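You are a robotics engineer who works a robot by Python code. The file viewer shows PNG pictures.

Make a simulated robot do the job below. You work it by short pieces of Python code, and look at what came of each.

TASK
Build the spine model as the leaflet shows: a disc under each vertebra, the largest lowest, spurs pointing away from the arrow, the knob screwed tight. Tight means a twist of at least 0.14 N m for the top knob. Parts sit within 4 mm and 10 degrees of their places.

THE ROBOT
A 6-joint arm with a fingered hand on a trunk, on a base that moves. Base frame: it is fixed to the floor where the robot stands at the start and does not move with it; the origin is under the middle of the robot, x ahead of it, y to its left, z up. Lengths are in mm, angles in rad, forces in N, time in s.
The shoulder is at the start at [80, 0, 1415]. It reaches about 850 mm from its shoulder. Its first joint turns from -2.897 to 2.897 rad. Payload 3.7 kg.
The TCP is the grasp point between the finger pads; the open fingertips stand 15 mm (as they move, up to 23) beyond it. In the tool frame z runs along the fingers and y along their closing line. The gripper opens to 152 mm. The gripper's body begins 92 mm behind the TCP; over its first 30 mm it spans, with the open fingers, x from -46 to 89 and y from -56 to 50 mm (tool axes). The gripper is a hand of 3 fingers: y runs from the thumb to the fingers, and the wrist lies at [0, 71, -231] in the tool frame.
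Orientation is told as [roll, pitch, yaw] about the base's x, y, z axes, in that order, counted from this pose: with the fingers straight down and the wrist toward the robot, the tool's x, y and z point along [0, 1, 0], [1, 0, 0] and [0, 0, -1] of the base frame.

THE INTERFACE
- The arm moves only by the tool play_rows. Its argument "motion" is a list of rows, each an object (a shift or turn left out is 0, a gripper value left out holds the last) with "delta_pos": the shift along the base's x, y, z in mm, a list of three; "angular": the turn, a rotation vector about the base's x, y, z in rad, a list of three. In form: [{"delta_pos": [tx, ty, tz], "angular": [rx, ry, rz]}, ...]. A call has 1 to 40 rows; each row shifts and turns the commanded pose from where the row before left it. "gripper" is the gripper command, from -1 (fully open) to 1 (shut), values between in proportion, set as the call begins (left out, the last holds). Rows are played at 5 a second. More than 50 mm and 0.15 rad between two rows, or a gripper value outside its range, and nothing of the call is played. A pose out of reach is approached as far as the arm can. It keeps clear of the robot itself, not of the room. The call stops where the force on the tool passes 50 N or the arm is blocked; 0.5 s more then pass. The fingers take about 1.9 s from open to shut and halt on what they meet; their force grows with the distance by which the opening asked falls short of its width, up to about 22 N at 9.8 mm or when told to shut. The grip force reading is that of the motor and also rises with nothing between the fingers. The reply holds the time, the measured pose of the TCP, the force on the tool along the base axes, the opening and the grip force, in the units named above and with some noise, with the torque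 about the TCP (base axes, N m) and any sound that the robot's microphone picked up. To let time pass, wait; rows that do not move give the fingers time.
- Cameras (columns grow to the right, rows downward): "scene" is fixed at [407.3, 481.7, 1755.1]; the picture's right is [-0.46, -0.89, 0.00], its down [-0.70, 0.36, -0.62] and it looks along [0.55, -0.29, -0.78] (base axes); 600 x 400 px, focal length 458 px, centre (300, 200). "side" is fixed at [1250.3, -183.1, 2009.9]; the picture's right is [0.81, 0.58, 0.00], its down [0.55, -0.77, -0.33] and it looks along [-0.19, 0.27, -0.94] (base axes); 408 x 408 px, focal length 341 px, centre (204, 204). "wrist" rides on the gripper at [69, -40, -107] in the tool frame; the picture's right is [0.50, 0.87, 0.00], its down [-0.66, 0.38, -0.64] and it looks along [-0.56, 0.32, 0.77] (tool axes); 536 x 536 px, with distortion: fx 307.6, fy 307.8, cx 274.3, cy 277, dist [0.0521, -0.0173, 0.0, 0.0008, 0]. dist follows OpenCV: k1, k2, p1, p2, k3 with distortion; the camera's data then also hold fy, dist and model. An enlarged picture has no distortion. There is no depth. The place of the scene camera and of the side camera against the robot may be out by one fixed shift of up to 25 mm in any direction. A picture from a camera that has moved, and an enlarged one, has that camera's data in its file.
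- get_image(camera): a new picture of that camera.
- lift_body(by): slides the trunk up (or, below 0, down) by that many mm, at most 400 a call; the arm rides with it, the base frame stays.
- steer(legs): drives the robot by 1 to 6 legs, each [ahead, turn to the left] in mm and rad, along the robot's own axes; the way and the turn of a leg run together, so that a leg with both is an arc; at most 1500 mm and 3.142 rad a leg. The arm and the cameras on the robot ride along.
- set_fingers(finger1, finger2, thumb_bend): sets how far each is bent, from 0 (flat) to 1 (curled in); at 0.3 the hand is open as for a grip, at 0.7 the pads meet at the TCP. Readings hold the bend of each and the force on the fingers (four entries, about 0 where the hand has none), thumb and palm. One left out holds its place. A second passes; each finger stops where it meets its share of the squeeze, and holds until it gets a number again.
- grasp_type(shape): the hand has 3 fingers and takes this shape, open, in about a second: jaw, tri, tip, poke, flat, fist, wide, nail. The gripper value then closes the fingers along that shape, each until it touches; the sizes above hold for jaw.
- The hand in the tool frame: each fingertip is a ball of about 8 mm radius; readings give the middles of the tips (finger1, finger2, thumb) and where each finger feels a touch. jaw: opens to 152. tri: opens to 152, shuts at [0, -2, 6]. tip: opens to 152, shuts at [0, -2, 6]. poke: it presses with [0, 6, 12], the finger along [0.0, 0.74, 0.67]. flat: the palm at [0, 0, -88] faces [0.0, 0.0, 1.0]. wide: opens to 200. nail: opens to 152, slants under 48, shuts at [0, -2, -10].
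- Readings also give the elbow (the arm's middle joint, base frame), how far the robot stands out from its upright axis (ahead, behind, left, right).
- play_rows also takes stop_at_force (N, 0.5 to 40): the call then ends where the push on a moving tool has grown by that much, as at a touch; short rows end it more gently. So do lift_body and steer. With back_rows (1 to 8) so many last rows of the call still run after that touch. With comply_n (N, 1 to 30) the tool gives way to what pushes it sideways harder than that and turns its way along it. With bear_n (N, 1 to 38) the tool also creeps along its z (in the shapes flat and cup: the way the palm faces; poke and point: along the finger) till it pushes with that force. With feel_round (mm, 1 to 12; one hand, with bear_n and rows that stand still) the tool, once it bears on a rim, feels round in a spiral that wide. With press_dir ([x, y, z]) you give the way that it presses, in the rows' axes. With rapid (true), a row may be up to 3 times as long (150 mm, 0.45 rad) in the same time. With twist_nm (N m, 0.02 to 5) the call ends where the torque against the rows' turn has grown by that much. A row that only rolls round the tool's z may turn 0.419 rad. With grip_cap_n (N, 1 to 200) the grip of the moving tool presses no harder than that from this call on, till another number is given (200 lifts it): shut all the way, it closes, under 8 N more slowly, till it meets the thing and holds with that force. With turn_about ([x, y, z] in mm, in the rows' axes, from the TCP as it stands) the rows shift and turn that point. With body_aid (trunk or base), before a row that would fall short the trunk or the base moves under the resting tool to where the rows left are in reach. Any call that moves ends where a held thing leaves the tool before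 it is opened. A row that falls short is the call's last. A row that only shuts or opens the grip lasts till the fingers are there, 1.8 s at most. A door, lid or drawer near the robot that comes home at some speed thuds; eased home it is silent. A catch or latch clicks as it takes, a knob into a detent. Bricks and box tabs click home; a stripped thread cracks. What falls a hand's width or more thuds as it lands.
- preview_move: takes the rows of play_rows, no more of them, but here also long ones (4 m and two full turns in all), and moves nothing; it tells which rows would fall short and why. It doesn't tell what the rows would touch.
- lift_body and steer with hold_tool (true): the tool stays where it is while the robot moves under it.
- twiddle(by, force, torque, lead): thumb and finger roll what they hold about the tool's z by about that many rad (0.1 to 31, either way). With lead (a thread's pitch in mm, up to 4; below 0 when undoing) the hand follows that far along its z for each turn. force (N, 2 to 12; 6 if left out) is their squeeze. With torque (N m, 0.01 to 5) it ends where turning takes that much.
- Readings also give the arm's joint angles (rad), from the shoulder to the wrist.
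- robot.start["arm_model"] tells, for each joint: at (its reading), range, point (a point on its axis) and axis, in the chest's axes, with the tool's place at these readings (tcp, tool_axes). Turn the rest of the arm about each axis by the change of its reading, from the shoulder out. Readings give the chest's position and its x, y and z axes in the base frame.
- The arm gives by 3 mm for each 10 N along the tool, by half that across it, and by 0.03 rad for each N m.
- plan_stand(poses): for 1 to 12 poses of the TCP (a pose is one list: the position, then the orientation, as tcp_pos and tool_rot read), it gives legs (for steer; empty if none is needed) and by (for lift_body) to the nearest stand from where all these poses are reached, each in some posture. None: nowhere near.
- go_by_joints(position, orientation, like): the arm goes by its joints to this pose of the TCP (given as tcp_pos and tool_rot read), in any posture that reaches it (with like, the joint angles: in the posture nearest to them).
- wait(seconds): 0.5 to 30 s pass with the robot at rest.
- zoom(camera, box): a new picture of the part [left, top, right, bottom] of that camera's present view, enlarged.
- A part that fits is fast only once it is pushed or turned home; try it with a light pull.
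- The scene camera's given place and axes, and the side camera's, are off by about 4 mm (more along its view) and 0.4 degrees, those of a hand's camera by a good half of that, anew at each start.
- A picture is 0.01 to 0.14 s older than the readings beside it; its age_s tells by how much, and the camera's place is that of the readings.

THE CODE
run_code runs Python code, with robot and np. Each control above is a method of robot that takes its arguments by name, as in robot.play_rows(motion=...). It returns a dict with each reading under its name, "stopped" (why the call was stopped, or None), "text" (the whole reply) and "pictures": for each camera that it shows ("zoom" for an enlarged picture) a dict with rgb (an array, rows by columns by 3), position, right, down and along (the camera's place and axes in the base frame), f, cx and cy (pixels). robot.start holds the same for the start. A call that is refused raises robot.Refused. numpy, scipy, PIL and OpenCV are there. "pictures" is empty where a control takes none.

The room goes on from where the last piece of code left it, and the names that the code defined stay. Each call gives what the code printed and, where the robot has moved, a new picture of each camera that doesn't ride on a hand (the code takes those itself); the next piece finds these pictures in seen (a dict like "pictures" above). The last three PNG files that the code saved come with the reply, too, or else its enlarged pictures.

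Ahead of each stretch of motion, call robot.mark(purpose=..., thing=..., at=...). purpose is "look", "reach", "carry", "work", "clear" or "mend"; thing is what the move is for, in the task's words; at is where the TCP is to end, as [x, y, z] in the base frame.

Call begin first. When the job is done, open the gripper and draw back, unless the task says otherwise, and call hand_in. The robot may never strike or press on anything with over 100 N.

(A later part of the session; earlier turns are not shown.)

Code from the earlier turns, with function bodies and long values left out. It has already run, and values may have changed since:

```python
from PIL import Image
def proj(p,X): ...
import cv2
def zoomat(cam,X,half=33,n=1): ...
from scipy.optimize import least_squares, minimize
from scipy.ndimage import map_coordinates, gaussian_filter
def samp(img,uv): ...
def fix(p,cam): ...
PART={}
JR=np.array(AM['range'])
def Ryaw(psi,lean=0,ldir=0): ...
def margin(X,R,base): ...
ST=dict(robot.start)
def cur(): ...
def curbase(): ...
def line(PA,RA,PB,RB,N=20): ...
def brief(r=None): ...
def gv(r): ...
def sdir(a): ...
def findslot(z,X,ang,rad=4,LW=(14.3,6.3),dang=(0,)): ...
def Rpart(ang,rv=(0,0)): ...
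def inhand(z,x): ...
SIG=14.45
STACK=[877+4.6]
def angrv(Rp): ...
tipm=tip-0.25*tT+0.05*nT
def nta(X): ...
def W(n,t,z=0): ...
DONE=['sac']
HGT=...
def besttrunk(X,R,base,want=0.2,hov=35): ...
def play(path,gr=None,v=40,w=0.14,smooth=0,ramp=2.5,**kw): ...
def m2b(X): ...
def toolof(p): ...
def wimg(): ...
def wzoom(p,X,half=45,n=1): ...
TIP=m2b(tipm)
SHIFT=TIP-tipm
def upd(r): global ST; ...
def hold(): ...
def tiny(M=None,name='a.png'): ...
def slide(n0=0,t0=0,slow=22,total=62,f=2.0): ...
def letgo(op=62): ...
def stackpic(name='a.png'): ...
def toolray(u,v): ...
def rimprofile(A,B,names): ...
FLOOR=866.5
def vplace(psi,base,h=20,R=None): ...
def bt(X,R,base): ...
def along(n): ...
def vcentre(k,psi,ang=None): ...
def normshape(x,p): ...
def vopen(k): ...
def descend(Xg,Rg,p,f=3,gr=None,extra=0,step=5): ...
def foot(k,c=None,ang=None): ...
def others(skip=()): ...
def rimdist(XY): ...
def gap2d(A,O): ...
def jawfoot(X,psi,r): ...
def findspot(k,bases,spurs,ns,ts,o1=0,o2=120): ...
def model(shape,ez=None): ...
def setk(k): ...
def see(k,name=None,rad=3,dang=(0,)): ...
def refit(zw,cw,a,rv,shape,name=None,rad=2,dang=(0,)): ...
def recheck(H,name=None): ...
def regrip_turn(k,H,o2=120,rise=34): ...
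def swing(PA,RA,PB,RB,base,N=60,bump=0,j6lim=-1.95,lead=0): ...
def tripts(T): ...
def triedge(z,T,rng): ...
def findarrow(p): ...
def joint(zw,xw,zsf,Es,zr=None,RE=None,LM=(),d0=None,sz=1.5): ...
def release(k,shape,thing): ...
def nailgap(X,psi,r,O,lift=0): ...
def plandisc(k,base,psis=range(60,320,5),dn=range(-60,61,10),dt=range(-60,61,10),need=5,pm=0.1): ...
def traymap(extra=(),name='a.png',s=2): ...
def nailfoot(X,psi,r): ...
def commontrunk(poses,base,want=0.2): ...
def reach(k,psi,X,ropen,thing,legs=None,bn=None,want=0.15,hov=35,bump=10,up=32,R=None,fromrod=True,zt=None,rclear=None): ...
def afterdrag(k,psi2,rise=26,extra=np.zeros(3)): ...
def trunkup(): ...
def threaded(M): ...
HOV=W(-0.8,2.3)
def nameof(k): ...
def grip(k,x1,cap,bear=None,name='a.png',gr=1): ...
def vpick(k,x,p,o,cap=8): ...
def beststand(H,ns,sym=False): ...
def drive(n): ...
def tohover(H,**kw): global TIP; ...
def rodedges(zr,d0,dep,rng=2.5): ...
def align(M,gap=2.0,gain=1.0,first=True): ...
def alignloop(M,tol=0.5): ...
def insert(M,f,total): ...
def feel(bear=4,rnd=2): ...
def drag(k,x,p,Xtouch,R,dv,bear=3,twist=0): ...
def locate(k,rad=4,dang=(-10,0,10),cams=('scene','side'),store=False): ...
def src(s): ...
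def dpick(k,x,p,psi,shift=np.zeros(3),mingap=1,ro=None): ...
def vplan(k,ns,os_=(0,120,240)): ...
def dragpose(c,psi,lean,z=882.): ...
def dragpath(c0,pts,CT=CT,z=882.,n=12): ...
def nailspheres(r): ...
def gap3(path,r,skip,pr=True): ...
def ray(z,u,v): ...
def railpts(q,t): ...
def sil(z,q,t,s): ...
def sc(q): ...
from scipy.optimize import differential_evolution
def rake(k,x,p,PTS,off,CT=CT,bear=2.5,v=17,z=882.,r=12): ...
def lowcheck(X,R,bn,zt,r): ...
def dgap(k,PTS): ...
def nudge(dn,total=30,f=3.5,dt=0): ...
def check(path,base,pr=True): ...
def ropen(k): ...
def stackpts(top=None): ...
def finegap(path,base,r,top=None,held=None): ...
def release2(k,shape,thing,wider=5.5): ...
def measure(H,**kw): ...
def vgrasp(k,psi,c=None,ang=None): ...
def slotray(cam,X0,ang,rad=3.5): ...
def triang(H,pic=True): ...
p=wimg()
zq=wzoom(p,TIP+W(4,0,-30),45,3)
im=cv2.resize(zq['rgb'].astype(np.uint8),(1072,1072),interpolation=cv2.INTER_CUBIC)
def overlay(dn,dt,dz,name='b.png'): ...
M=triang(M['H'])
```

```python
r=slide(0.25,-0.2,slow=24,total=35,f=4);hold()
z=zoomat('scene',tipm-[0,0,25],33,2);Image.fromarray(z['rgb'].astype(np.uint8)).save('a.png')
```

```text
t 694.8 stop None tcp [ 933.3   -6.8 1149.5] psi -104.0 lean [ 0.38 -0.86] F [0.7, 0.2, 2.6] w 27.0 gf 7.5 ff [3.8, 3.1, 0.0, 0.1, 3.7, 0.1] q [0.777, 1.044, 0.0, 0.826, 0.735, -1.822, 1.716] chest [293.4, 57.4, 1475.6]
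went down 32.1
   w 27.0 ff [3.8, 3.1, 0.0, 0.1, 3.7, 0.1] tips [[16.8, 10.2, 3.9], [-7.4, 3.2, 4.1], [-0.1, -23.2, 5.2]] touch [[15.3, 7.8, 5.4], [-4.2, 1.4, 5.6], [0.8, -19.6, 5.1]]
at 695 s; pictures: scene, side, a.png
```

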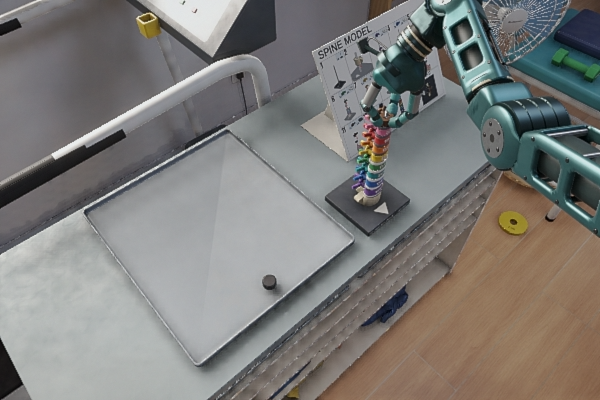

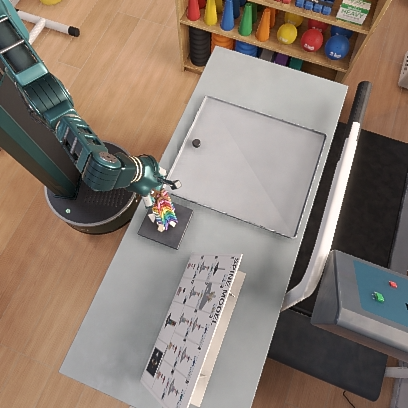

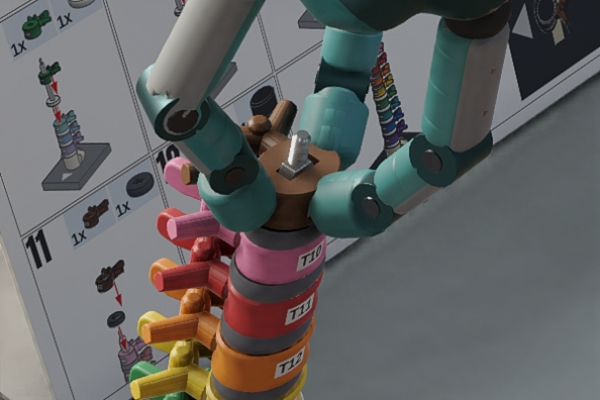

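```python
print(JR,ST['bend']);print([l for l in ST['text'].split('\n') if 'joints allow' in l])
for n in(250,275,299,330):
    b=along(n)[1]
    for zt in(1477,):
        ms=[(ps,margin(TIP+[0,0,12],Ryaw(ps),(*b[:3],zt))[0]) for ps in range(40,320,2)];ok=[ps for ps,m in ms if m>0.02]
        seg=np.split(np.array(ok),np.where(np.diff(ok)>2)[0]+1);print(n,zt,[(int(s[0]),int(s[-1])) for s in seg if len(s)])
Xk=m2b(PART['knob']['c'])
for ps in(140,160,230,240,250,260):print(ps,'%.2f@%d'%bt(np.r_[Xk[:2],885],Ryaw(ps),curbase()),besttrunk(np.r_[Xk[:2],885],Ryaw(ps),curbase()))
z1=fix(zoomat('scene',PART['knob']['c']-[0,0,8],33,3),'scene');z2=fix(zoomat('side',PART['knob']['c']-[0,0,8],34,3),'side')
lf=robot.zoom(camera='scene',box=[385,70,451,114])['pictures']['zoom']['rgb']
Image.fromarray(np.hstack([cv2.resize(z1['rgb'][120:280,220:380],(400,400),interpolation=cv2.INTER_CUBIC).clip(0,255),cv2.resize(z2['rgb'][124:284,124:284],(400,400),interpolation=cv2.INTER_CUBIC).clip(0,255)]).astype(np.uint8)).save('a.png')
```

```text
[[-2.86  2.86]
 [-1.15  2.16]
 [ 0.    0.  ]
 [ 0.03  2.57]
 [-2.86  2.86]
 [-2.01  0.96]
 [-3.    3.  ]] [0.64, 0.71, 0.61]
["joints allow a turn about the tool's z of: [1.222, -0.349]"]
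250 1477 [(108, 164), (182, 238)]
275 1477 [(90, 162), (182, 254)]
299 1477 [(72, 160), (182, 268)]
330 1477 [(76, 156), (180, 262)]
140 0.43@1356 (np.float64(0.20333588301706074), np.int64(1406))
160 0.61@1356 (np.float64(0.22816964750202373), np.int64(1436))
230 0.45@1416 (np.float64(0.22618831852219842), np.int64(1456))
240 0.59@1376 (np.float64(0.22448091410222787), np.int64(1446))
250 0.59@1356 (np.float64(0.20520524341551322), np.int64(1436))
260 0.51@1356 (np.float64(0.22279503427756367), np.int64(1416))
at 695 s; pictures: a.png
```

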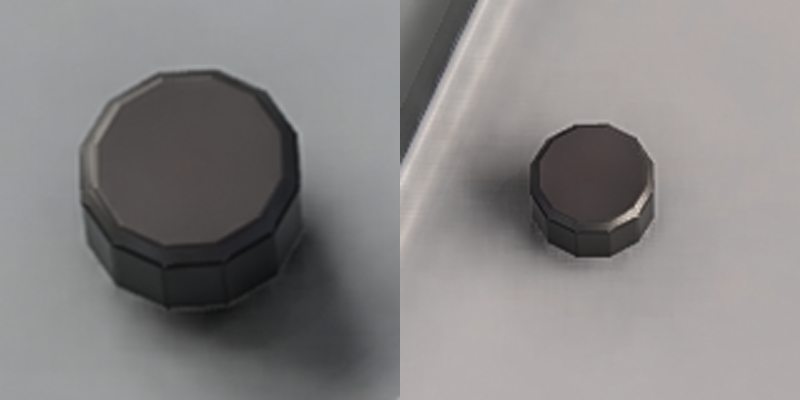

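```python
P,R=cur();robot.mark(purpose='clear',thing='brown vertebra',at=np.round(np.r_[P[:2],TIP[2]+34]).tolist())
bd=ST['bend'];upd(robot.set_fingers(finger1=bd[0]-0.05,finger2=bd[1]-0.05,thumb_bend=bd[2]-0.05));hold();assert max(ST['finger forces'])<1.0
DONE.append('brown');STACK[0]+=HGT['brown'];P,R=cur();pA=wimg();zA=wzoom(pA,TIP+W(8,0,-13),70,2)
r=play(line(P,R,np.r_[P[:2],TIP[2]+34],R,10),v=25,ramp=1.5);assert r['stopped'] is None
upd(robot.grasp_type(shape='tip'));hold()
pB=wimg();zB=wzoom(pB,TIP+W(8,0,-13),60,2);zS=fix(zoomat('scene',tipm-[0,0,13],33,3),'scene');zD=fix(zoomat('side',tipm-[0,0,13],34,3),'side')
Image.fromarray(np.hstack([zA['rgb'],zB['rgb']]).astype(np.uint8)).save('b.png')
Image.fromarray(np.hstack([cv2.resize(zS['rgb'][120:280,200:380],(720,640),interpolation=cv2.INTER_CUBIC).clip(0,255),cv2.resize(zD['rgb'][124:284,144:304],(640,640),interpolation=cv2.INTER_CUBIC).clip(0,255)]).astype(np.uint8)).save('a.png')
```

```text
w 39.9 ff [0.0, 0.0, 0.0, 0.0, 0.0, 0.0] tips [[24.4, 13.7, 5.2], [-13.3, 7.8, 6.3], [0.2, -34.0, 5.5]] touch None
t 697.0 stop None tcp [ 933.8   -5.1 1196.4] psi -103.9 lean [ 0.42 -0.93] F [0.2, 0.3, 0.6] w 40.0 gf 0.0 ff [0.0, 0.1, 0.0, 0.0, 0.1, 0.0] q [0.775, 1.094, 0.0, 0.895, 0.761, -1.911, 1.805] chest [295.0, 57.1, 1476.5]
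   w 139.8 ff [0.0, 0.1, 0.0, 0.1, 0.1, 0.0] tips [[70.6, 40.9, 7.1], [-70.9, 41.1, 6.6], [-0.5, -81.9, 6.7]] touch None
at 698 s; pictures: scene, side, b.png, a.png
```

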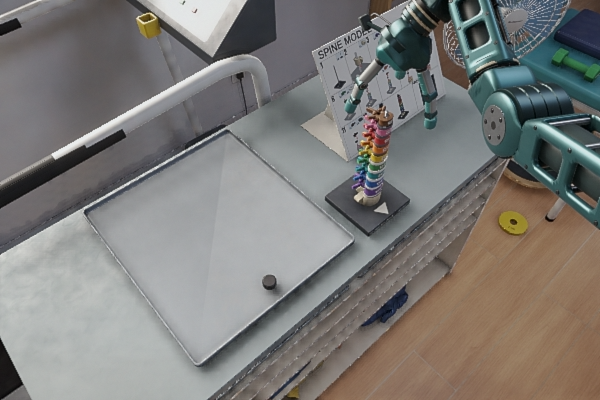

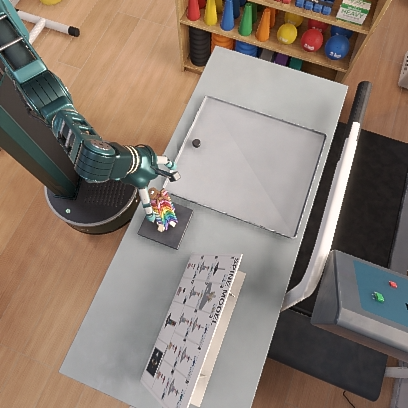

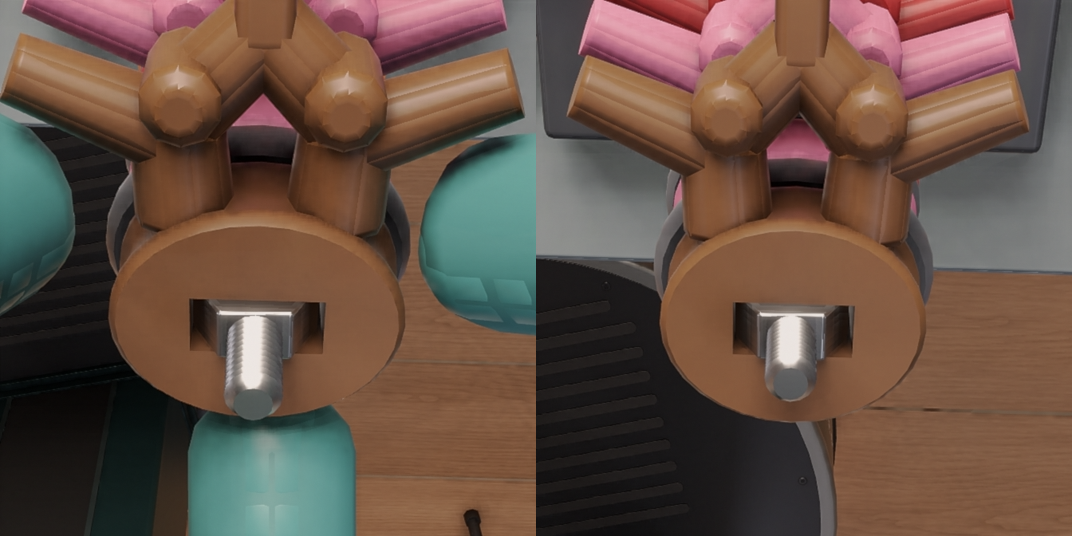

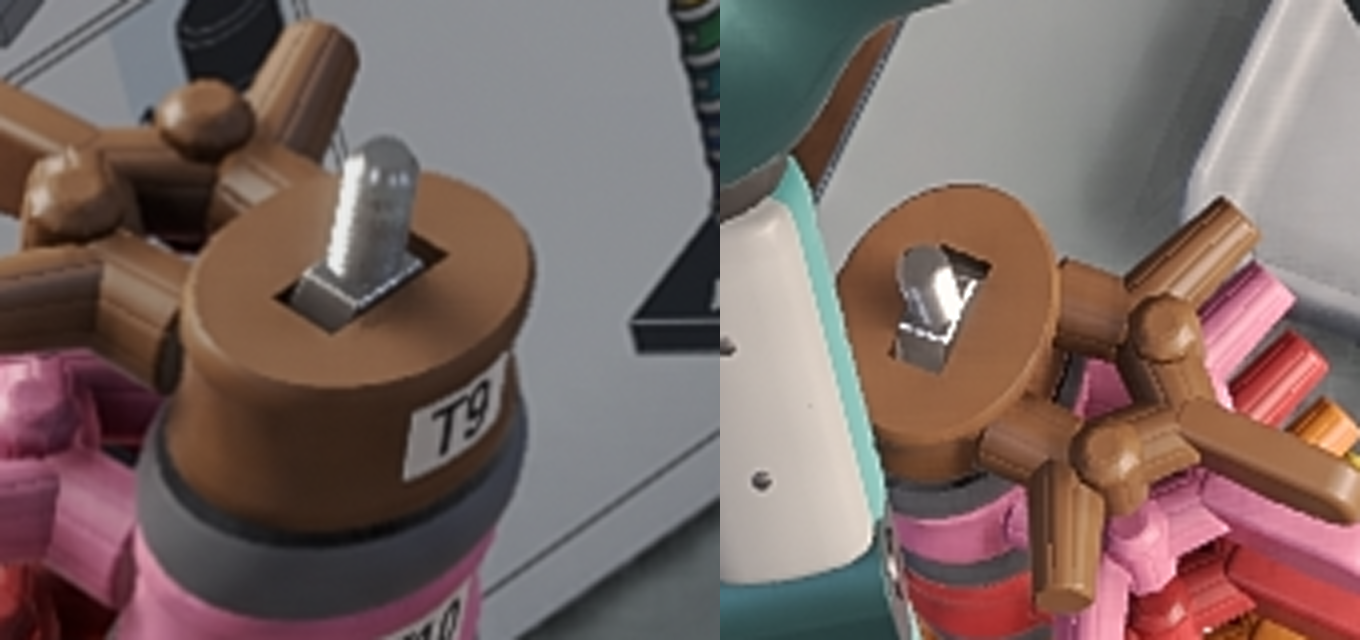

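```python
def tri2(za,ua,zb,ub):
    A=np.zeros((3,3));B=np.zeros(3)
    for z,u in((za,ua),(zb,ub)):
        d=ray(z,*u);Pm=np.eye(3)-np.outer(d,d);A+=Pm;B+=Pm@z['position']
    X=np.linalg.solve(A,B);return X,np.linalg.norm(np.cross(X-za['position'],ray(za,*ua)))
fs=lambda u,v:((u+.5)/4-.5+200,(v+.5)/4-.5+120);fd=lambda u,v:((u+.5)/4-.5+144,(v+.5)/4-.5+124)
for nm,a_,b_ in(('tip',(385,155),(202,262)),('slot',(361,282),(221,307)),('bump+t',(68,178),(442,323)),('bump-t',(205,103),(385,447))):
    X,e=tri2(zS,fs(*a_),zD,fd(*b_));print(nm,nta(X-tipm),round(e,2))
for nm,a_,b_ in(('tip',(251,403),(791-536,382)),('slot',(257,326),(793-536,329)),('bumpL',(177,110),(726-536,123)),('bumpR',(343,115),(873-536,126))):
    for z,u in((zA,a_),(zB,b_)):
        d=ray(z,*u);print(nm,[np.round(nta(z['position']+d*(TIP[2]+h-z['position'][2])/d[2]-TIP),1) for h in(0,-10,-13.5)])
```

```text
tip [-0.05  0.35  0.  ] 0.3
slot [  0.09   0.27 -13.59] 0.22
bump+t [ 24.57   7.93 -13.86] 0.74
bump-t [ 24.08  -8.07 -14.71] 0.43
tip [array([0.3, 1.4, 0. ]), array([ -7.4,   1.4, -10. ]), array([-10. ,   1.4, -13.5])]
tip [array([-0.5,  1.2,  0. ]), array([ -5.6,   1.2, -10. ]), array([ -7.4,   1.2, -13.5])]
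slot [array([9.3, 1. , 0. ]), array([  2.7,   1. , -10. ]), array([  0.3,   1. , -13.5])]
slot [array([5.8, 1.2, 0. ]), array([  1.2,   1.1, -10. ]), array([ -0.4,   1.1, -13.5])]
bumpL [array([30.3,  8.1,  0. ]), array([ 25.9,   8.8, -10. ]), array([ 24.4,   9. , -13.5])]
bumpL [array([27.5,  8.4,  0. ]), array([ 24.4,   8.8, -10. ]), array([ 23.3,   9. , -13.5])]
bumpR [array([30.3, -5.6,  0. ]), array([ 25.9,  -6.3, -10. ]), array([ 24.3,  -6.6, -13.5])]
bumpR [array([27.6, -6.3,  0. ]), array([ 24.5,  -6.8, -10. ]), array([ 23.5,  -7. , -13.5])]
at 698 s; pictures: none, as the robot has not moved
```

```python
def kring(r,z,ph,per=4):
    P=[];N=[]
    for i in range(12):
        a0,a1=np.radians(ph+30*i-15),np.radians(ph+30*i+15);A=np.array([np.cos(a0),np.sin(a0),0])*r;B=np.array([np.cos(a1),np.sin(a1),0])*r
        for s in (np.arange(per)+.5)/per*.8+.1:P.append(A+(B-A)*s+[0,0,z]);N.append(sdir(ph+30*i))
    return np.array(P),np.array(N)
def kpts(z,c,ph,sh,Rt=np.eye(3)):
    """edge points (world) and their in-plane normals that camera z can see; sh=(r top, r body, chamfer, body bottom)"""
    v=z['position']-c;v=v*[1,1,0]/np.linalg.norm(v[:2]);out=[]
    for j,(r,zz) in enumerate(((sh[0],0),(sh[1],-sh[2]),(sh[1],-sh[3]))):
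        P,N=kring(r,zz,ph);P=P@Rt.T+c;N=N@Rt.T;f=N@v
        ok=np.ones(len(P),bool) if j==0 else (f>-0.75 if j==1 else f>0.3)
        out.append((P[ok],N[ok],np.full(ok.sum(),j)))
    return [np.concatenate(q) for q in zip(*out)]
def kscore(z,img,c,ph,sh,d=0.3,mask=None,Rt=np.eye(3)):
    P,N,J=kpts(z,c,ph,sh,Rt);g=np.linalg.norm(samp(img,proj(z,P+d*N))-samp(img,proj(z,P-d*N)),axis=1)**.5
    if mask is not None:g=g*(samp(mask,proj(z,P))[:,0]<.5)
    return g.mean()
def kdraw(z,c,ph,sh,half,Rt=np.eye(3),size=480):
    u0,v0=proj(z,c-[0,0,6]).astype(int);im=cv2.resize(z['rgb'][v0-half:v0+half,u0-half:u0+half].astype(np.uint8),(size,size),interpolation=cv2.INTER_CUBIC)
    for u,v in (proj(z,kpts(z,c,ph,sh,Rt)[0])-[u0-half,v0-half]+.5)*size/2/half-.5:cv2.circle(im,(int(round(u)),int(round(v))),1,(255,0,0),-1)
    return im
Z=[z1,z2];IM=[gaussian_filter(z['rgb'],(.8,.8,0)) for z in Z];c0=PART['knob']['c']
f=lambda q:-sum(kscore(z,im,q[:3],q[3],q[4:]) for z,im in zip(Z,IM))
rs=differential_evolution(f,[(c0[0]-1.5,c0[0]+1.5),(c0[1]-1.5,c0[1]+1.5),(c0[2]-1.5,c0[2]+1.5),(0,30),(12,14.5),(14.5,16.5),(1,3),(11,16)],seed=0,popsize=15,maxiter=80,tol=1e-3)
KQ=rs.x;print(KQ,rs.fun);Image.fromarray(np.hstack([kdraw(z,KQ[:3],KQ[3],KQ[4:],h) for z,h in zip(Z,(70,45))])).save('a.png')
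```

```text
[855.36 323.65 880.94   7.32  14.36  15.87   2.13  15.64] -11.123126983642578
at 698 s; pictures: a.png
```

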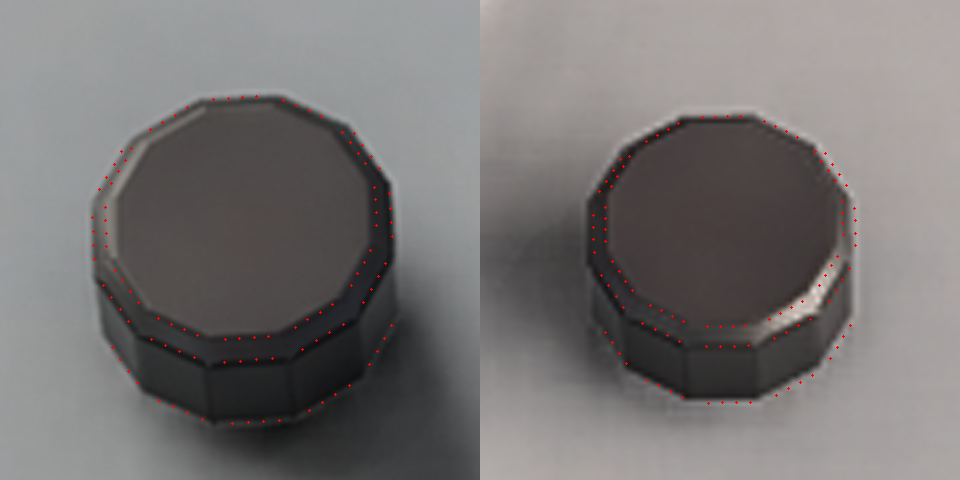

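```python
f=lambda q:-sum(kscore(z,im,q[:3],q[3],q[4:],0.25) for z,im in zip(Z,IM))
res=[]
for sd in range(3):
    rs=differential_evolution(f,[(c0[0]-3,c0[0]+1.5),(c0[1]-1.5,c0[1]+3),(879,884),(3,12),(12.8,14.0),(15,16.5),(1.2,3),(12,16)],seed=sd,popsize=15,maxiter=80,tol=1e-3);res.append((rs.fun,rs.x));print(rs.x,rs.fun)
KQ=min(res,key=lambda r:r[0])[1];Image.fromarray(np.hstack([kdraw(z,KQ[:3],KQ[3],KQ[4:],h) for z,h in zip(Z,(70,45))])).save('a.png')
```

```text
[855.17 323.52 881.38   5.35  14.    15.96   2.59  15.78] -10.164443969726562
[855.28 323.65 881.33   7.67  14.    15.87   2.43  15.98] -10.180883407592773
[855.25 323.65 881.3    7.53  14.    15.86   2.36  15.91] -10.179243
at 698 s; pictures: a.png
```

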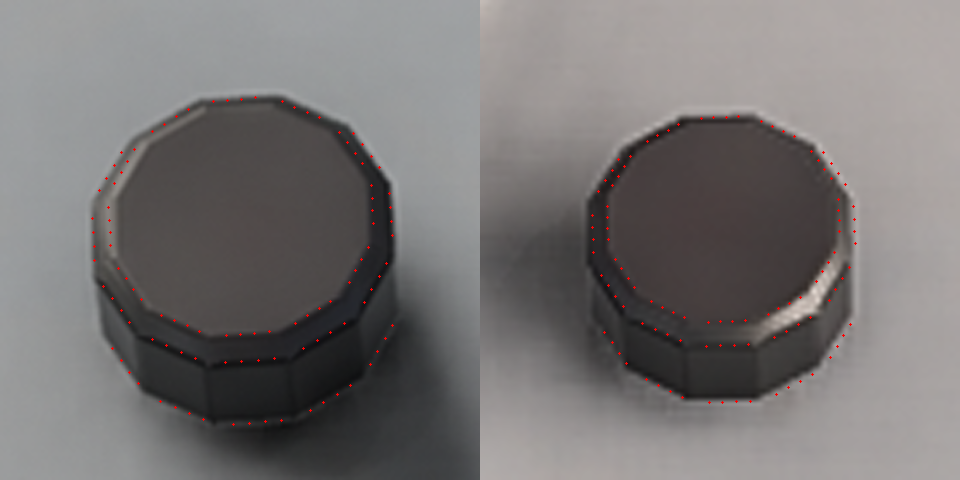

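```python
KSH=np.array([13.85,16.0,2.1,15.6]);KH=21.0;KPH=6.5;Kc=m2b(np.r_[KQ[:2],860+KH]);print(Kc,FLOOR)
X=np.r_[Kc[:2],886.];b=curbase();print([(z_,round(margin(X,Ryaw(246.5),(*b[:3],z_))[0],3)) for z_ in(1477,1456,1436)])
reach('knob',246.5,X,29,'knob',zt=1436,hov=36,up=30)
def tealmask(z):
    hsv=cv2.cvtColor(z['rgb'].clip(0,255).astype(np.uint8),cv2.COLOR_RGB2HSV).astype(float)
    bad=(np.abs(hsv[...,0]-87)<12)&(hsv[...,1]>70)&(hsv[...,2]>45)
    return cv2.dilate(bad.astype(np.uint8),np.ones((9,9),np.uint8)).astype(np.float32)[...,None].repeat(3,2)
p=wimg();zk=wzoom(p,Kc-[0,0,6],64,3);img=gaussian_filter(zk['rgb'],(1,1,0));mk=tealmask(zk)
f=lambda q:-kscore(zk,img,np.r_[q[:2],Kc[2]],q[2],q[3:],0.18,mk)
rs=differential_evolution(f,[(Kc[0]-4,Kc[0]+4),(Kc[1]-4,Kc[1]+4),(0,13),(13.2,14.6),(15.3,16.6),(1.2,3),(13,17)],seed=0,popsize=20,maxiter=120,tol=1e-3);print(rs.x,rs.fun,rs.x[:2]-Kc[:2])
Image.fromarray(kdraw(zk,np.r_[rs.x[:2],Kc[2]],rs.x[2],rs.x[3:],200,size=900)).save('a.png');hold()
```

```text
[855.82 309.94 885.39] 866.5
[(1477, np.float64(0.024)), (1456, np.float64(0.147)), (1436, np.float64(0.259))]
margin min 0.095 end 0.449, max joint step 0.01, max lean 1.0, zmin 962 q end [ 0.16  0.6   1.02  0.55 -1.17  2.2 ]
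-0.5 10 {'rod': 17, 'leaf': 229, 'rail': 370, 'floor': 81, 'stack': 14}
t 701.4 stop None tcp [855.3 308.6 963.1] psi -113.4 lean [0.1  0.08] F [0.2, -0.3, 0.8] w 42.7 gf 0.1 ff [0.1, 0.0, 0.0, 0.0, 0.0, 0.1] q [0.161, 0.604, 0.0, 1.021, 0.55, -1.178, 2.196] chest [295.0, 57.3, 1476.6]
t 702.5 stop None tcp [855.4 309.2 923.9] psi -113.4 lean [ 0.11 -0.05] F [-0.4, 0.5, 0.0] w 42.7 gf 0.1 ff [0.0, 0.0, 0.0, 0.0, 0.0, 0.0] q [0.161, 0.604, 0.0, 1.023, 0.55, -1.18, 2.196] chest [294.7, 57.7, 1436.4]
hover error [-0.42 -0.74  1.9 ] base [299.73 -18.45  27.2 ] margin 0.26
[855.58 310.59   6.64  14.3   16.     2.35  14.17] -6.187978744506836 [-0.24  0.65]
   w 42.7 ff [0.0, 0.0, 0.0, 0.0, 0.0, 0.0] tips [[25.2, 14.1, 5.6], [-25.5, 15.3, 7.0], [-0.3, -28.3, 6.2]] touch None
at 702 s; pictures: scene, side, a.png
```

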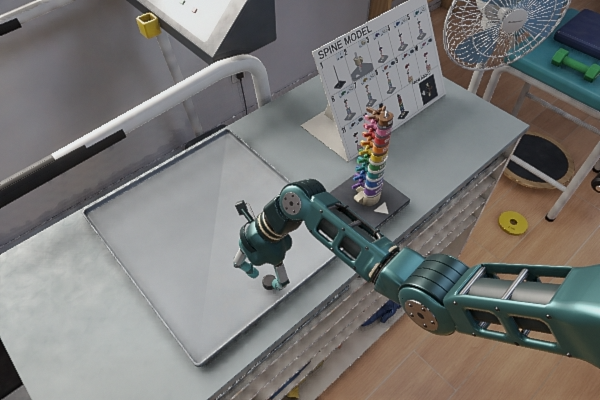

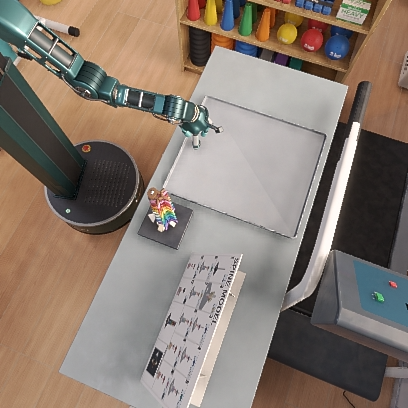

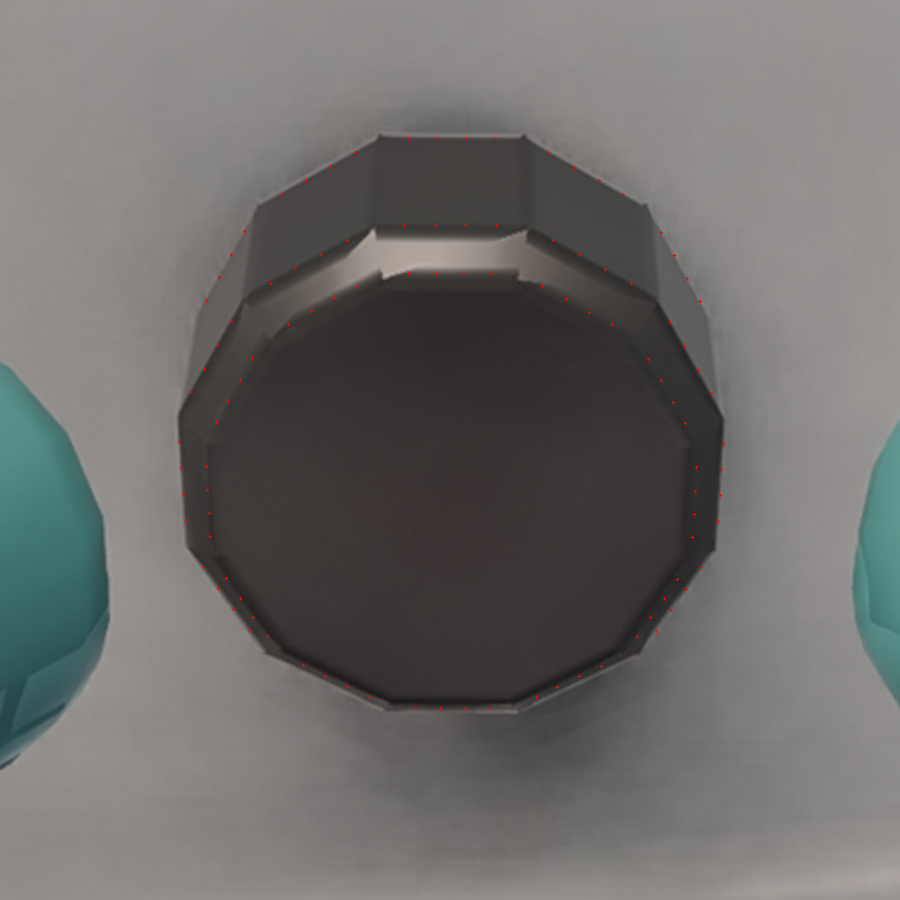

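```python
KSH=np.array([14.15,16.0,2.3,14.2])
def kfit(c,ph,Rt=np.eye(3),rad=2.5,dph=5,name='a.png',free_z=False):
    p=wimg();z=wzoom(p,c-[0,0,6],80,3);img=gaussian_filter(z['rgb'],(1,1,0));mk=tealmask(z);v=c-p['position'];v/=np.linalg.norm(v)
    f=lambda q:-kscore(z,img,c+[q[0],q[1],0]+v*q[3],q[2],KSH,0.18,mk,Rt)
    rs=differential_evolution(f,[(-rad,rad),(-rad,rad),(ph-dph,ph+dph),(-3,3) if free_z else(-.01,.01)],seed=0,popsize=20,maxiter=80,tol=1e-3);q=rs.x;cc=c+[q[0],q[1],0]+v*q[3]
    P,R=toolof(p);print('knob',cc-c,'ph %.1f score %.2f'%(q[2],-rs.fun),'in hand',R.T@(cc-P))
    if name:Image.fromarray(kdraw(z,cc,q[2],KSH,190,Rt,size=760)).save(name)
    return cc,q[2],p
Kc=np.r_[rs.x[:2],Kc[2]];robot.mark(purpose='reach',thing='knob',at=np.round(np.r_[Kc[:2],884.5]).tolist())
r=descend(np.r_[Kc[:2],885.],Ryaw(246.6),p);assert r['stopped'] is None
Kc,KPH,p=kfit(Kc,6.6,free_z=True);hold()
```

```text
t 704.7 stop None tcp [854.6 310.  883.9] psi -113.4 lean [0.1  0.08] F [-1.0, 0.0, -0.6] w 42.7 gf 0.0 ff [0.0, 0.0, 0.0, 0.0, 0.0, 0.1] q [0.157, 0.639, 0.0, 0.801, 0.6, -1.021, 2.087] chest [295.1, 57.8, 1436.3]
knob [-0.44 -1.65 -1.07] ph 6.3 score 4.86 in hand [-0.64  0.46 -0.51]
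   w 42.7 ff [0.0, 0.0, 0.0, 0.0, 0.0, 0.1] tips [[25.2, 14.1, 5.6], [-25.5, 15.3, 7.0], [-0.3, -28.3, 6.2]] touch None
at 705 s; pictures: scene, side, a.png
```

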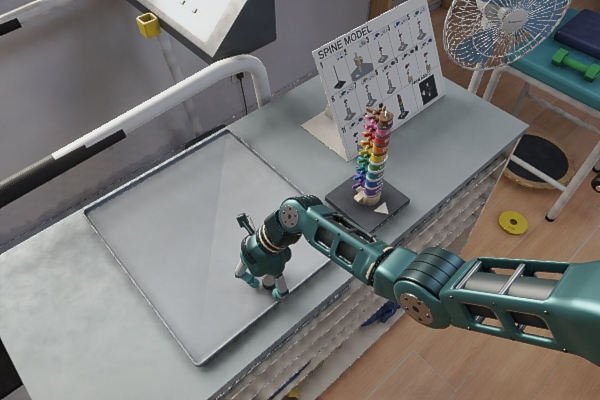

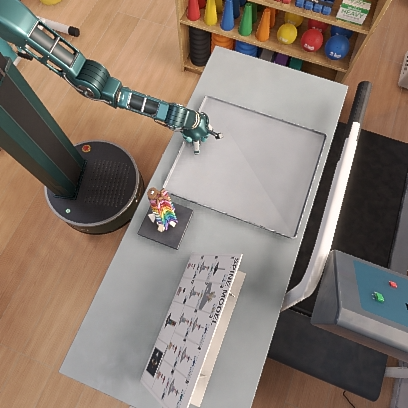

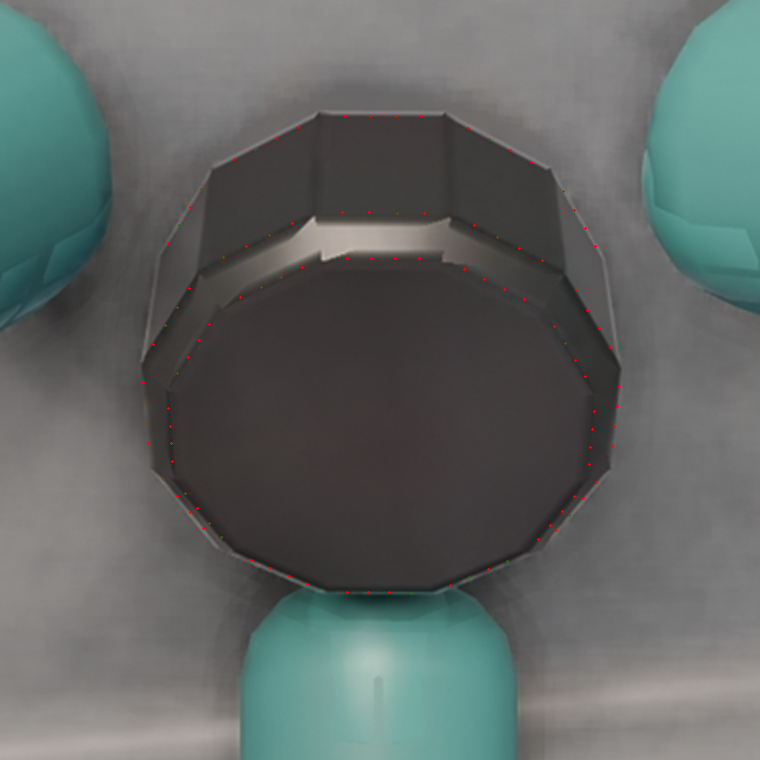

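```python
r=upd(robot.play_rows(motion=[dict(delta_pos=[0,0,0])]*3,gripper=gv(13),grip_cap_n=9));brief();hold()
assert min(ST['finger forces'][i] for i in(0,1,4))>2
robot.mark(purpose='carry',thing='knob',at=np.round(TIP+[0,0,20]).tolist())
P0=cur()[0];trunkup();hold();Kc,KPH,p=kfit(Kc+cur()[0]-P0,KPH,free_z=True)
P,R=toolof(p);HK=dict(c=R.T@(Kc-P),R=R.T@Rpart(KPH),h=KH,k='knob');print(HK['c'])
```

```text
t 706.1 stop None tcp [854.5 310.1 884. ] psi -113.4 lean [0.1  0.08] F [-0.2, 0.4, -0.3] w 28.4 gf 8.3 ff [7.6, 7.7, 0.1, 0.0, 6.8, 0.1] q [0.157, 0.639, 0.0, 0.799, 0.6, -1.021, 2.086] chest [294.8, 57.7, 1436.3]
   w 28.4 ff [7.6, 7.7, 0.1, 0.0, 6.8, 0.1] tips [[18.3, 10.4, 5.9], [-19.1, 10.7, 5.4], [0.4, -21.8, 5.8]] touch [[12.3, 7.2, 6.2], [-14.3, 8.0, 6.2], [-0.1, -15.9, 4.4]]
   w 28.4 ff [7.7, 7.7, 0.0, 0.0, 6.8, 0.0] tips [[18.3, 10.4, 5.9], [-19.1, 10.7, 5.4], [0.4, -21.8, 5.8]] touch [[12.0, 6.4, 7.4], [-14.6, 7.8, 6.4], [0.4, -15.5, 5.7]]
knob [-3.22 -0.65 -0.96] ph 5.4 score 2.80 in hand [-3.07  1.61  3.29]
[-3.07  1.61  3.29]
at 707 s; pictures: scene, side, a.png
```

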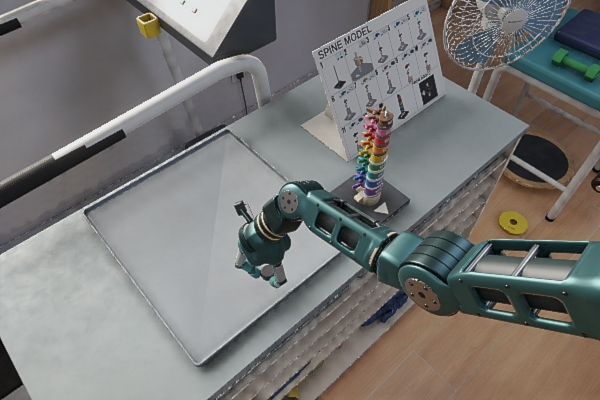

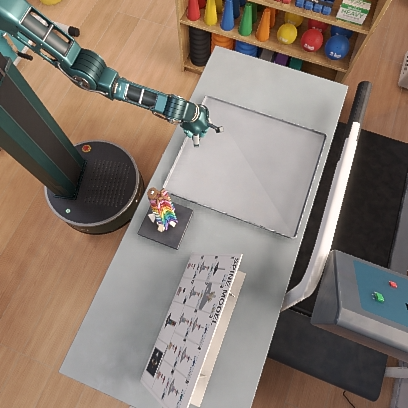

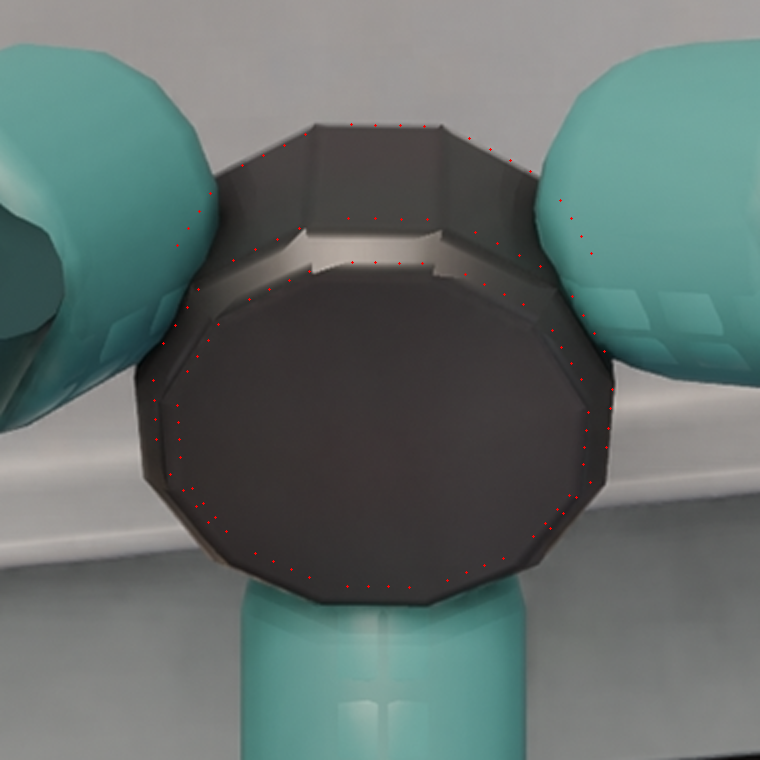

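```python
p=wimg();P,R=toolof(p);print(P-cur()[0]);Kc,KPH,p=kfit(P+R@np.array([-.3,0,-.5]),6.3,rad=2,free_z=True)
P,R=toolof(p);HK=dict(c=R.T@(Kc-P),R=R.T@Rpart(KPH),h=KH,k='knob');print(HK['c'])
```

```text
[ 0.89 -1.56  2.63]
knob [-0.21  0.41  1.81] ph 5.2 score 4.09 in hand [-0.66 -0.29 -2.3 ]
[-0.66 -0.29 -2.3 ]
at 707 s; pictures: a.png
```

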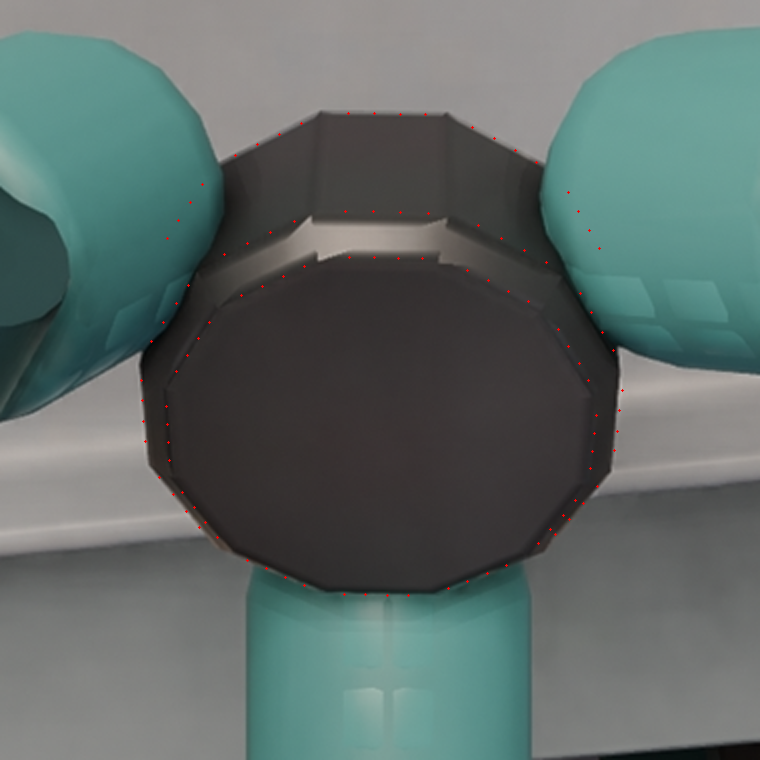

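```python
HK=dict(c=np.array([-0.5,-0.25,-1.3]),R=Ryaw(254.45).T@Rpart(SIG),h=KH,k='knob')
HOV0=HOV;HOV=W(-2.2,1.0)
tohover(HK,top=15,gap=6,lift=20);hold()
p=wimg();P,R=toolof(p);Kc,KPH,p=kfit(P+R@HK['c'],13.5,rad=1.5,free_z=True,name='b.png');print('wrist-only top',nta(Kc-TIP))
zS=fix(zoomat('scene',tipm+[0,0,8],33,3),'scene');zD=fix(zoomat('side',tipm+[0,0,15],34,3),'side')
Image.fromarray(np.hstack([cv2.resize(zS['rgb'][90:310,200:400],(600,660),interpolation=cv2.INTER_CUBIC).clip(0,255),cv2.resize(zD['rgb'][124:284,124:284],(660,660),interpolation=cv2.INTER_CUBIC).clip(0,255)]).astype(np.uint8)).save('a.png')
Image.fromarray(wzoom(p,TIP+W(12,0,-10),85,2)['rgb'].astype(np.uint8)).save('c.png')
```

```text
place psi 254 margin 0.14
margin min 0.115 end 0.115, max joint step 0.02, max lean 0.2, zmin 922 q end [ 0.77  1.13  0.85  0.74 -1.89  1.83]
0.9 25 {'rod': 4, 'leaf': 233, 'rail': 366, 'floor': 41, 'stack': 12} 62
t 711.5 stop None tcp [ 940.9   -4.1 1189. ] psi -105.8 lean [-0.17  0.05] F [-0.5, -0.9, 0.0] w 29.8 gf 9.0 ff [7.0, 7.2, 0.1, 0.1, 6.8, 0.1] q [0.763, 1.121, 0.0, 0.813, 0.728, -1.854, 1.799] chest [296.3, 56.5, 1475.5]
err [ 0.76 -0.41  0.93]
   w 29.8 ff [7.0, 7.2, 0.1, 0.1, 6.8, 0.1] tips [[18.3, 10.4, 5.9], [-19.1, 10.7, 5.4], [-0.5, -21.0, 5.5]] touch [[12.6, 7.9, 5.4], [-13.8, 7.8, 5.8], [0.7, -16.2, 5.3]]
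knob [0.13 0.04 1.34] ph 13.2 score 3.65 in hand [-0.39 -0.32 -2.65]
wrist-only top [-2.75 -0.29 29.14]
at 711 s; pictures: scene, side, b.png, a.png, c.png
```

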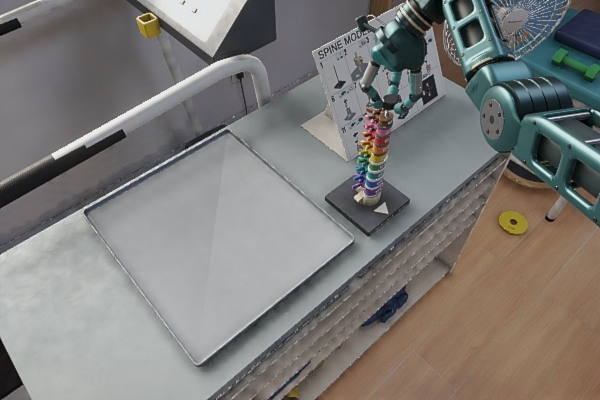

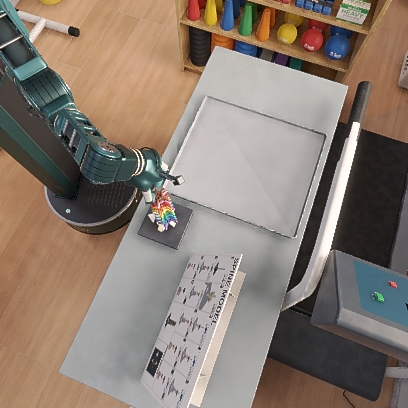

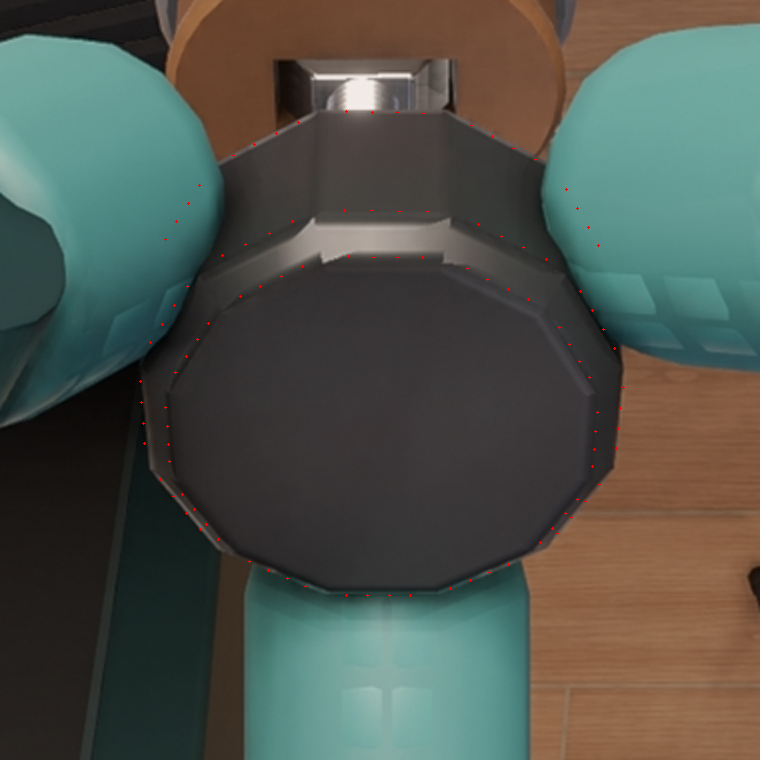

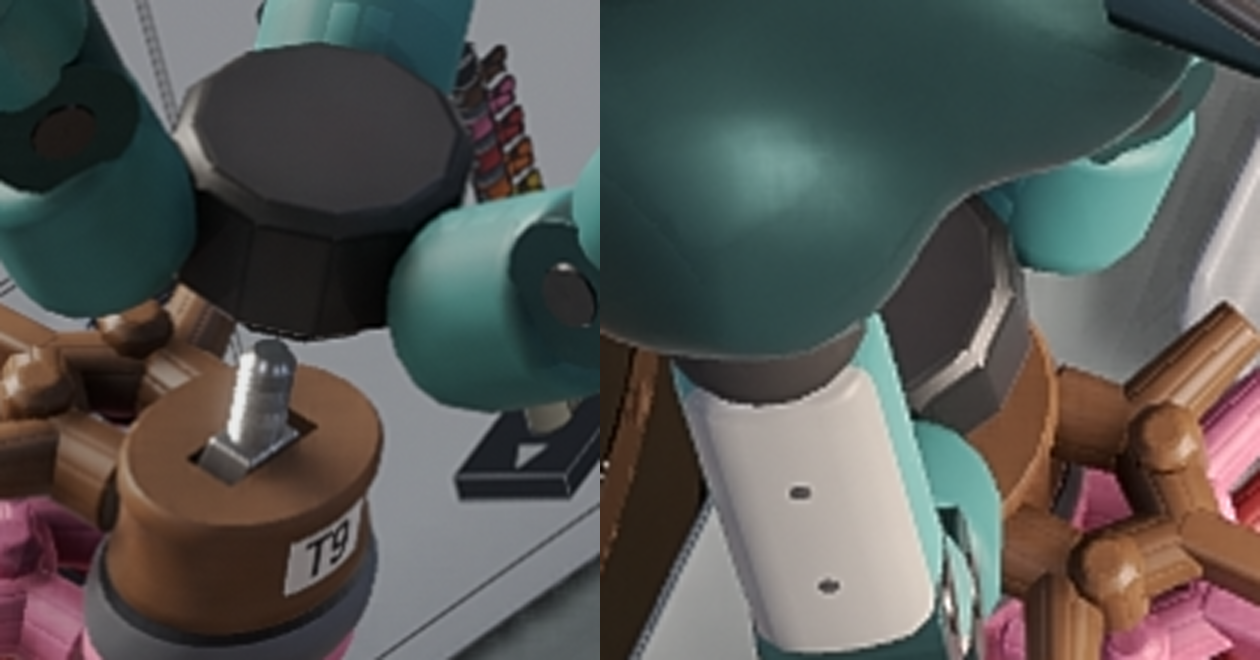

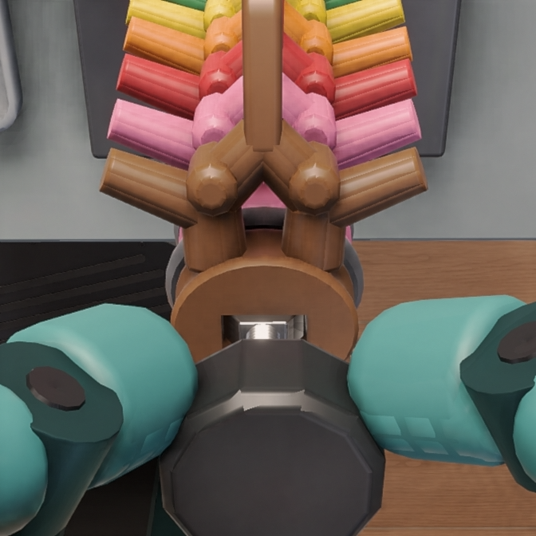

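```python
def knobmeasure(ph,pic=True):
    p=wimg();P,R=toolof(p);Kc,ph,p=kfit(P+R@HK['c'],ph,rad=1.5,dph=3,name=None);C0=p['position'];P,R=toolof(p)
    B0=TIP-[0,0,13.6];z=wzoom(p,B0+W(6,0),50,3);img=gaussian_filter(z['rgb'],(1.2,1.2,0));mk=tealmask(z)[...,0]
    hull=cv2.convexHull(proj(z,np.vstack([kring(16.6,zz,ph)[0] for zz in(-2,-14.6)])+Kc).astype(np.int32));cv2.fillConvexPoly(mk,hull,1);mk=mk[...,None].repeat(3,2)
    th=np.radians(np.linspace(-100,100,60));Pe=np.array([W(12.85*np.cos(t),16.3*np.sin(t),-0.0) for t in th]);Ne=np.array([W(np.cos(t)/12.85,np.sin(t)/16.3) for t in th]);Ne/=np.linalg.norm(Ne,axis=1)[:,None]
    Ps=np.array([W(3.27,t) for t in np.linspace(-6.8,6.8,16)]+[W(n_,s*7.27) for s in(-1,1) for n_ in np.linspace(-2.8,2.8,8)]);Ns=np.array([W(1,0)]*16+[W(0,s) for s in(-1,1) for i in range(8)])
    PP=np.vstack([Pe,Ps]);NN=np.vstack([Ne,Ns]);wt=np.r_[np.ones(60)*.7,np.ones(32)*1.5]
    def sc(q):
        X=PP+B0+W(q[0],q[1]);g=np.linalg.norm(samp(img,proj(z,X+.15*NN))-samp(img,proj(z,X-.15*NN)),axis=1)**.5;return -(g*wt*(samp(mk,proj(z,X))[:,0]<.5)).mean()
    q=differential_evolution(sc,[(-4,2),(-2,4)],seed=0,popsize=25,tol=1e-4).x;Bw=B0+W(*q)
    zs=fix(zoomat('scene',Kc-SHIFT-[0,0,6],33,3),'scene');ims=gaussian_filter(zs['rgb'],(.8,.8,0));ms=tealmask(zs);K0=Kc-SHIFT+(B0-Bw)
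    qs=differential_evolution(lambda u:-kscore(zs,ims,K0+[u[0],u[1],0],ph,KSH,0.22,ms),[(-3,3),(-3,3)],seed=0,popsize=25,tol=1e-4).x;Ks=K0+[*qs,0]
    vb=(Bw-C0)/np.linalg.norm(Bw-C0);vk=(Kc-C0);Lk=np.linalg.norm(vk);vk=vk/Lk;vs=Ks-zs['position'];vs/=np.linalg.norm(vs)
    def res(u):
        C=C0+u[:3];K=C+vk*(Lk+u[3]);return np.r_[np.cross(B0-C,vb)/.2,np.cross(K-SHIFT-Ks,vs)/.2,u[3]/1.0,(u[2]-.8)/1.2]
    s=least_squares(res,np.zeros(4));K=C0+s.x[:3]+vk*(Lk+s.x[3]);top=nta(K-TIP)
    print('brown seen at',np.round(q,2),'scene',nta(Ks-tipm),'cam',nta(s.x[:3]),'dL %.1f'%s.x[3],'cost %.1f'%s.cost,'=> knob top',top)
    if pic:
        im=z['rgb'].astype(np.uint8).copy()
        for u,v in proj(z,PP+Bw):cv2.circle(im,(int(round(u)),int(round(v))),1,(255,0,0),-1)
        Image.fromarray(np.hstack([im,kdraw(zs,Ks,ph,KSH,70,size=536)])).save('a.png')
    return top,ph
top,KPH=knobmeasure(13.2)
```

```text
knob [-0.67 -0.04  0.01] ph 12.8 score 3.32 in hand [-1.13 -0.03 -1.31]
Traceback (most recent call last):
  File "code195", line 24, in <module>
    top,KPH=knobmeasure(13.2)
            ~~~~~~~~~~~^^^^^^
  File "code195", line 5, in knobmeasure
    hull=cv2.convexHull(proj(z,np.vstack([kring(16.6,zz,ph)[0] for zz in(-2,-14.6)])+Kc).astype(np.int32));cv2.fillConvexPoly(mk,hull,1);mk=mk[...,None].repeat(3,2)
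                                                                                                           ~~~~~~~~~~~~~~~~~~^^^^^^^^^^^
cv2.error: OpenCV(4.12.0) :-1: error: (-5:Bad argument) in function 'fillConvexPoly'
> Overload resolution failed:
>  - Layout of the output array img is incompatible with cv::Mat
>  - Expected Ptr<cv::UMat> for argument 'img'
at 711 s; pictures: 1959_zoom.png, 1960_zoom.png, 1961_zoom.png
```

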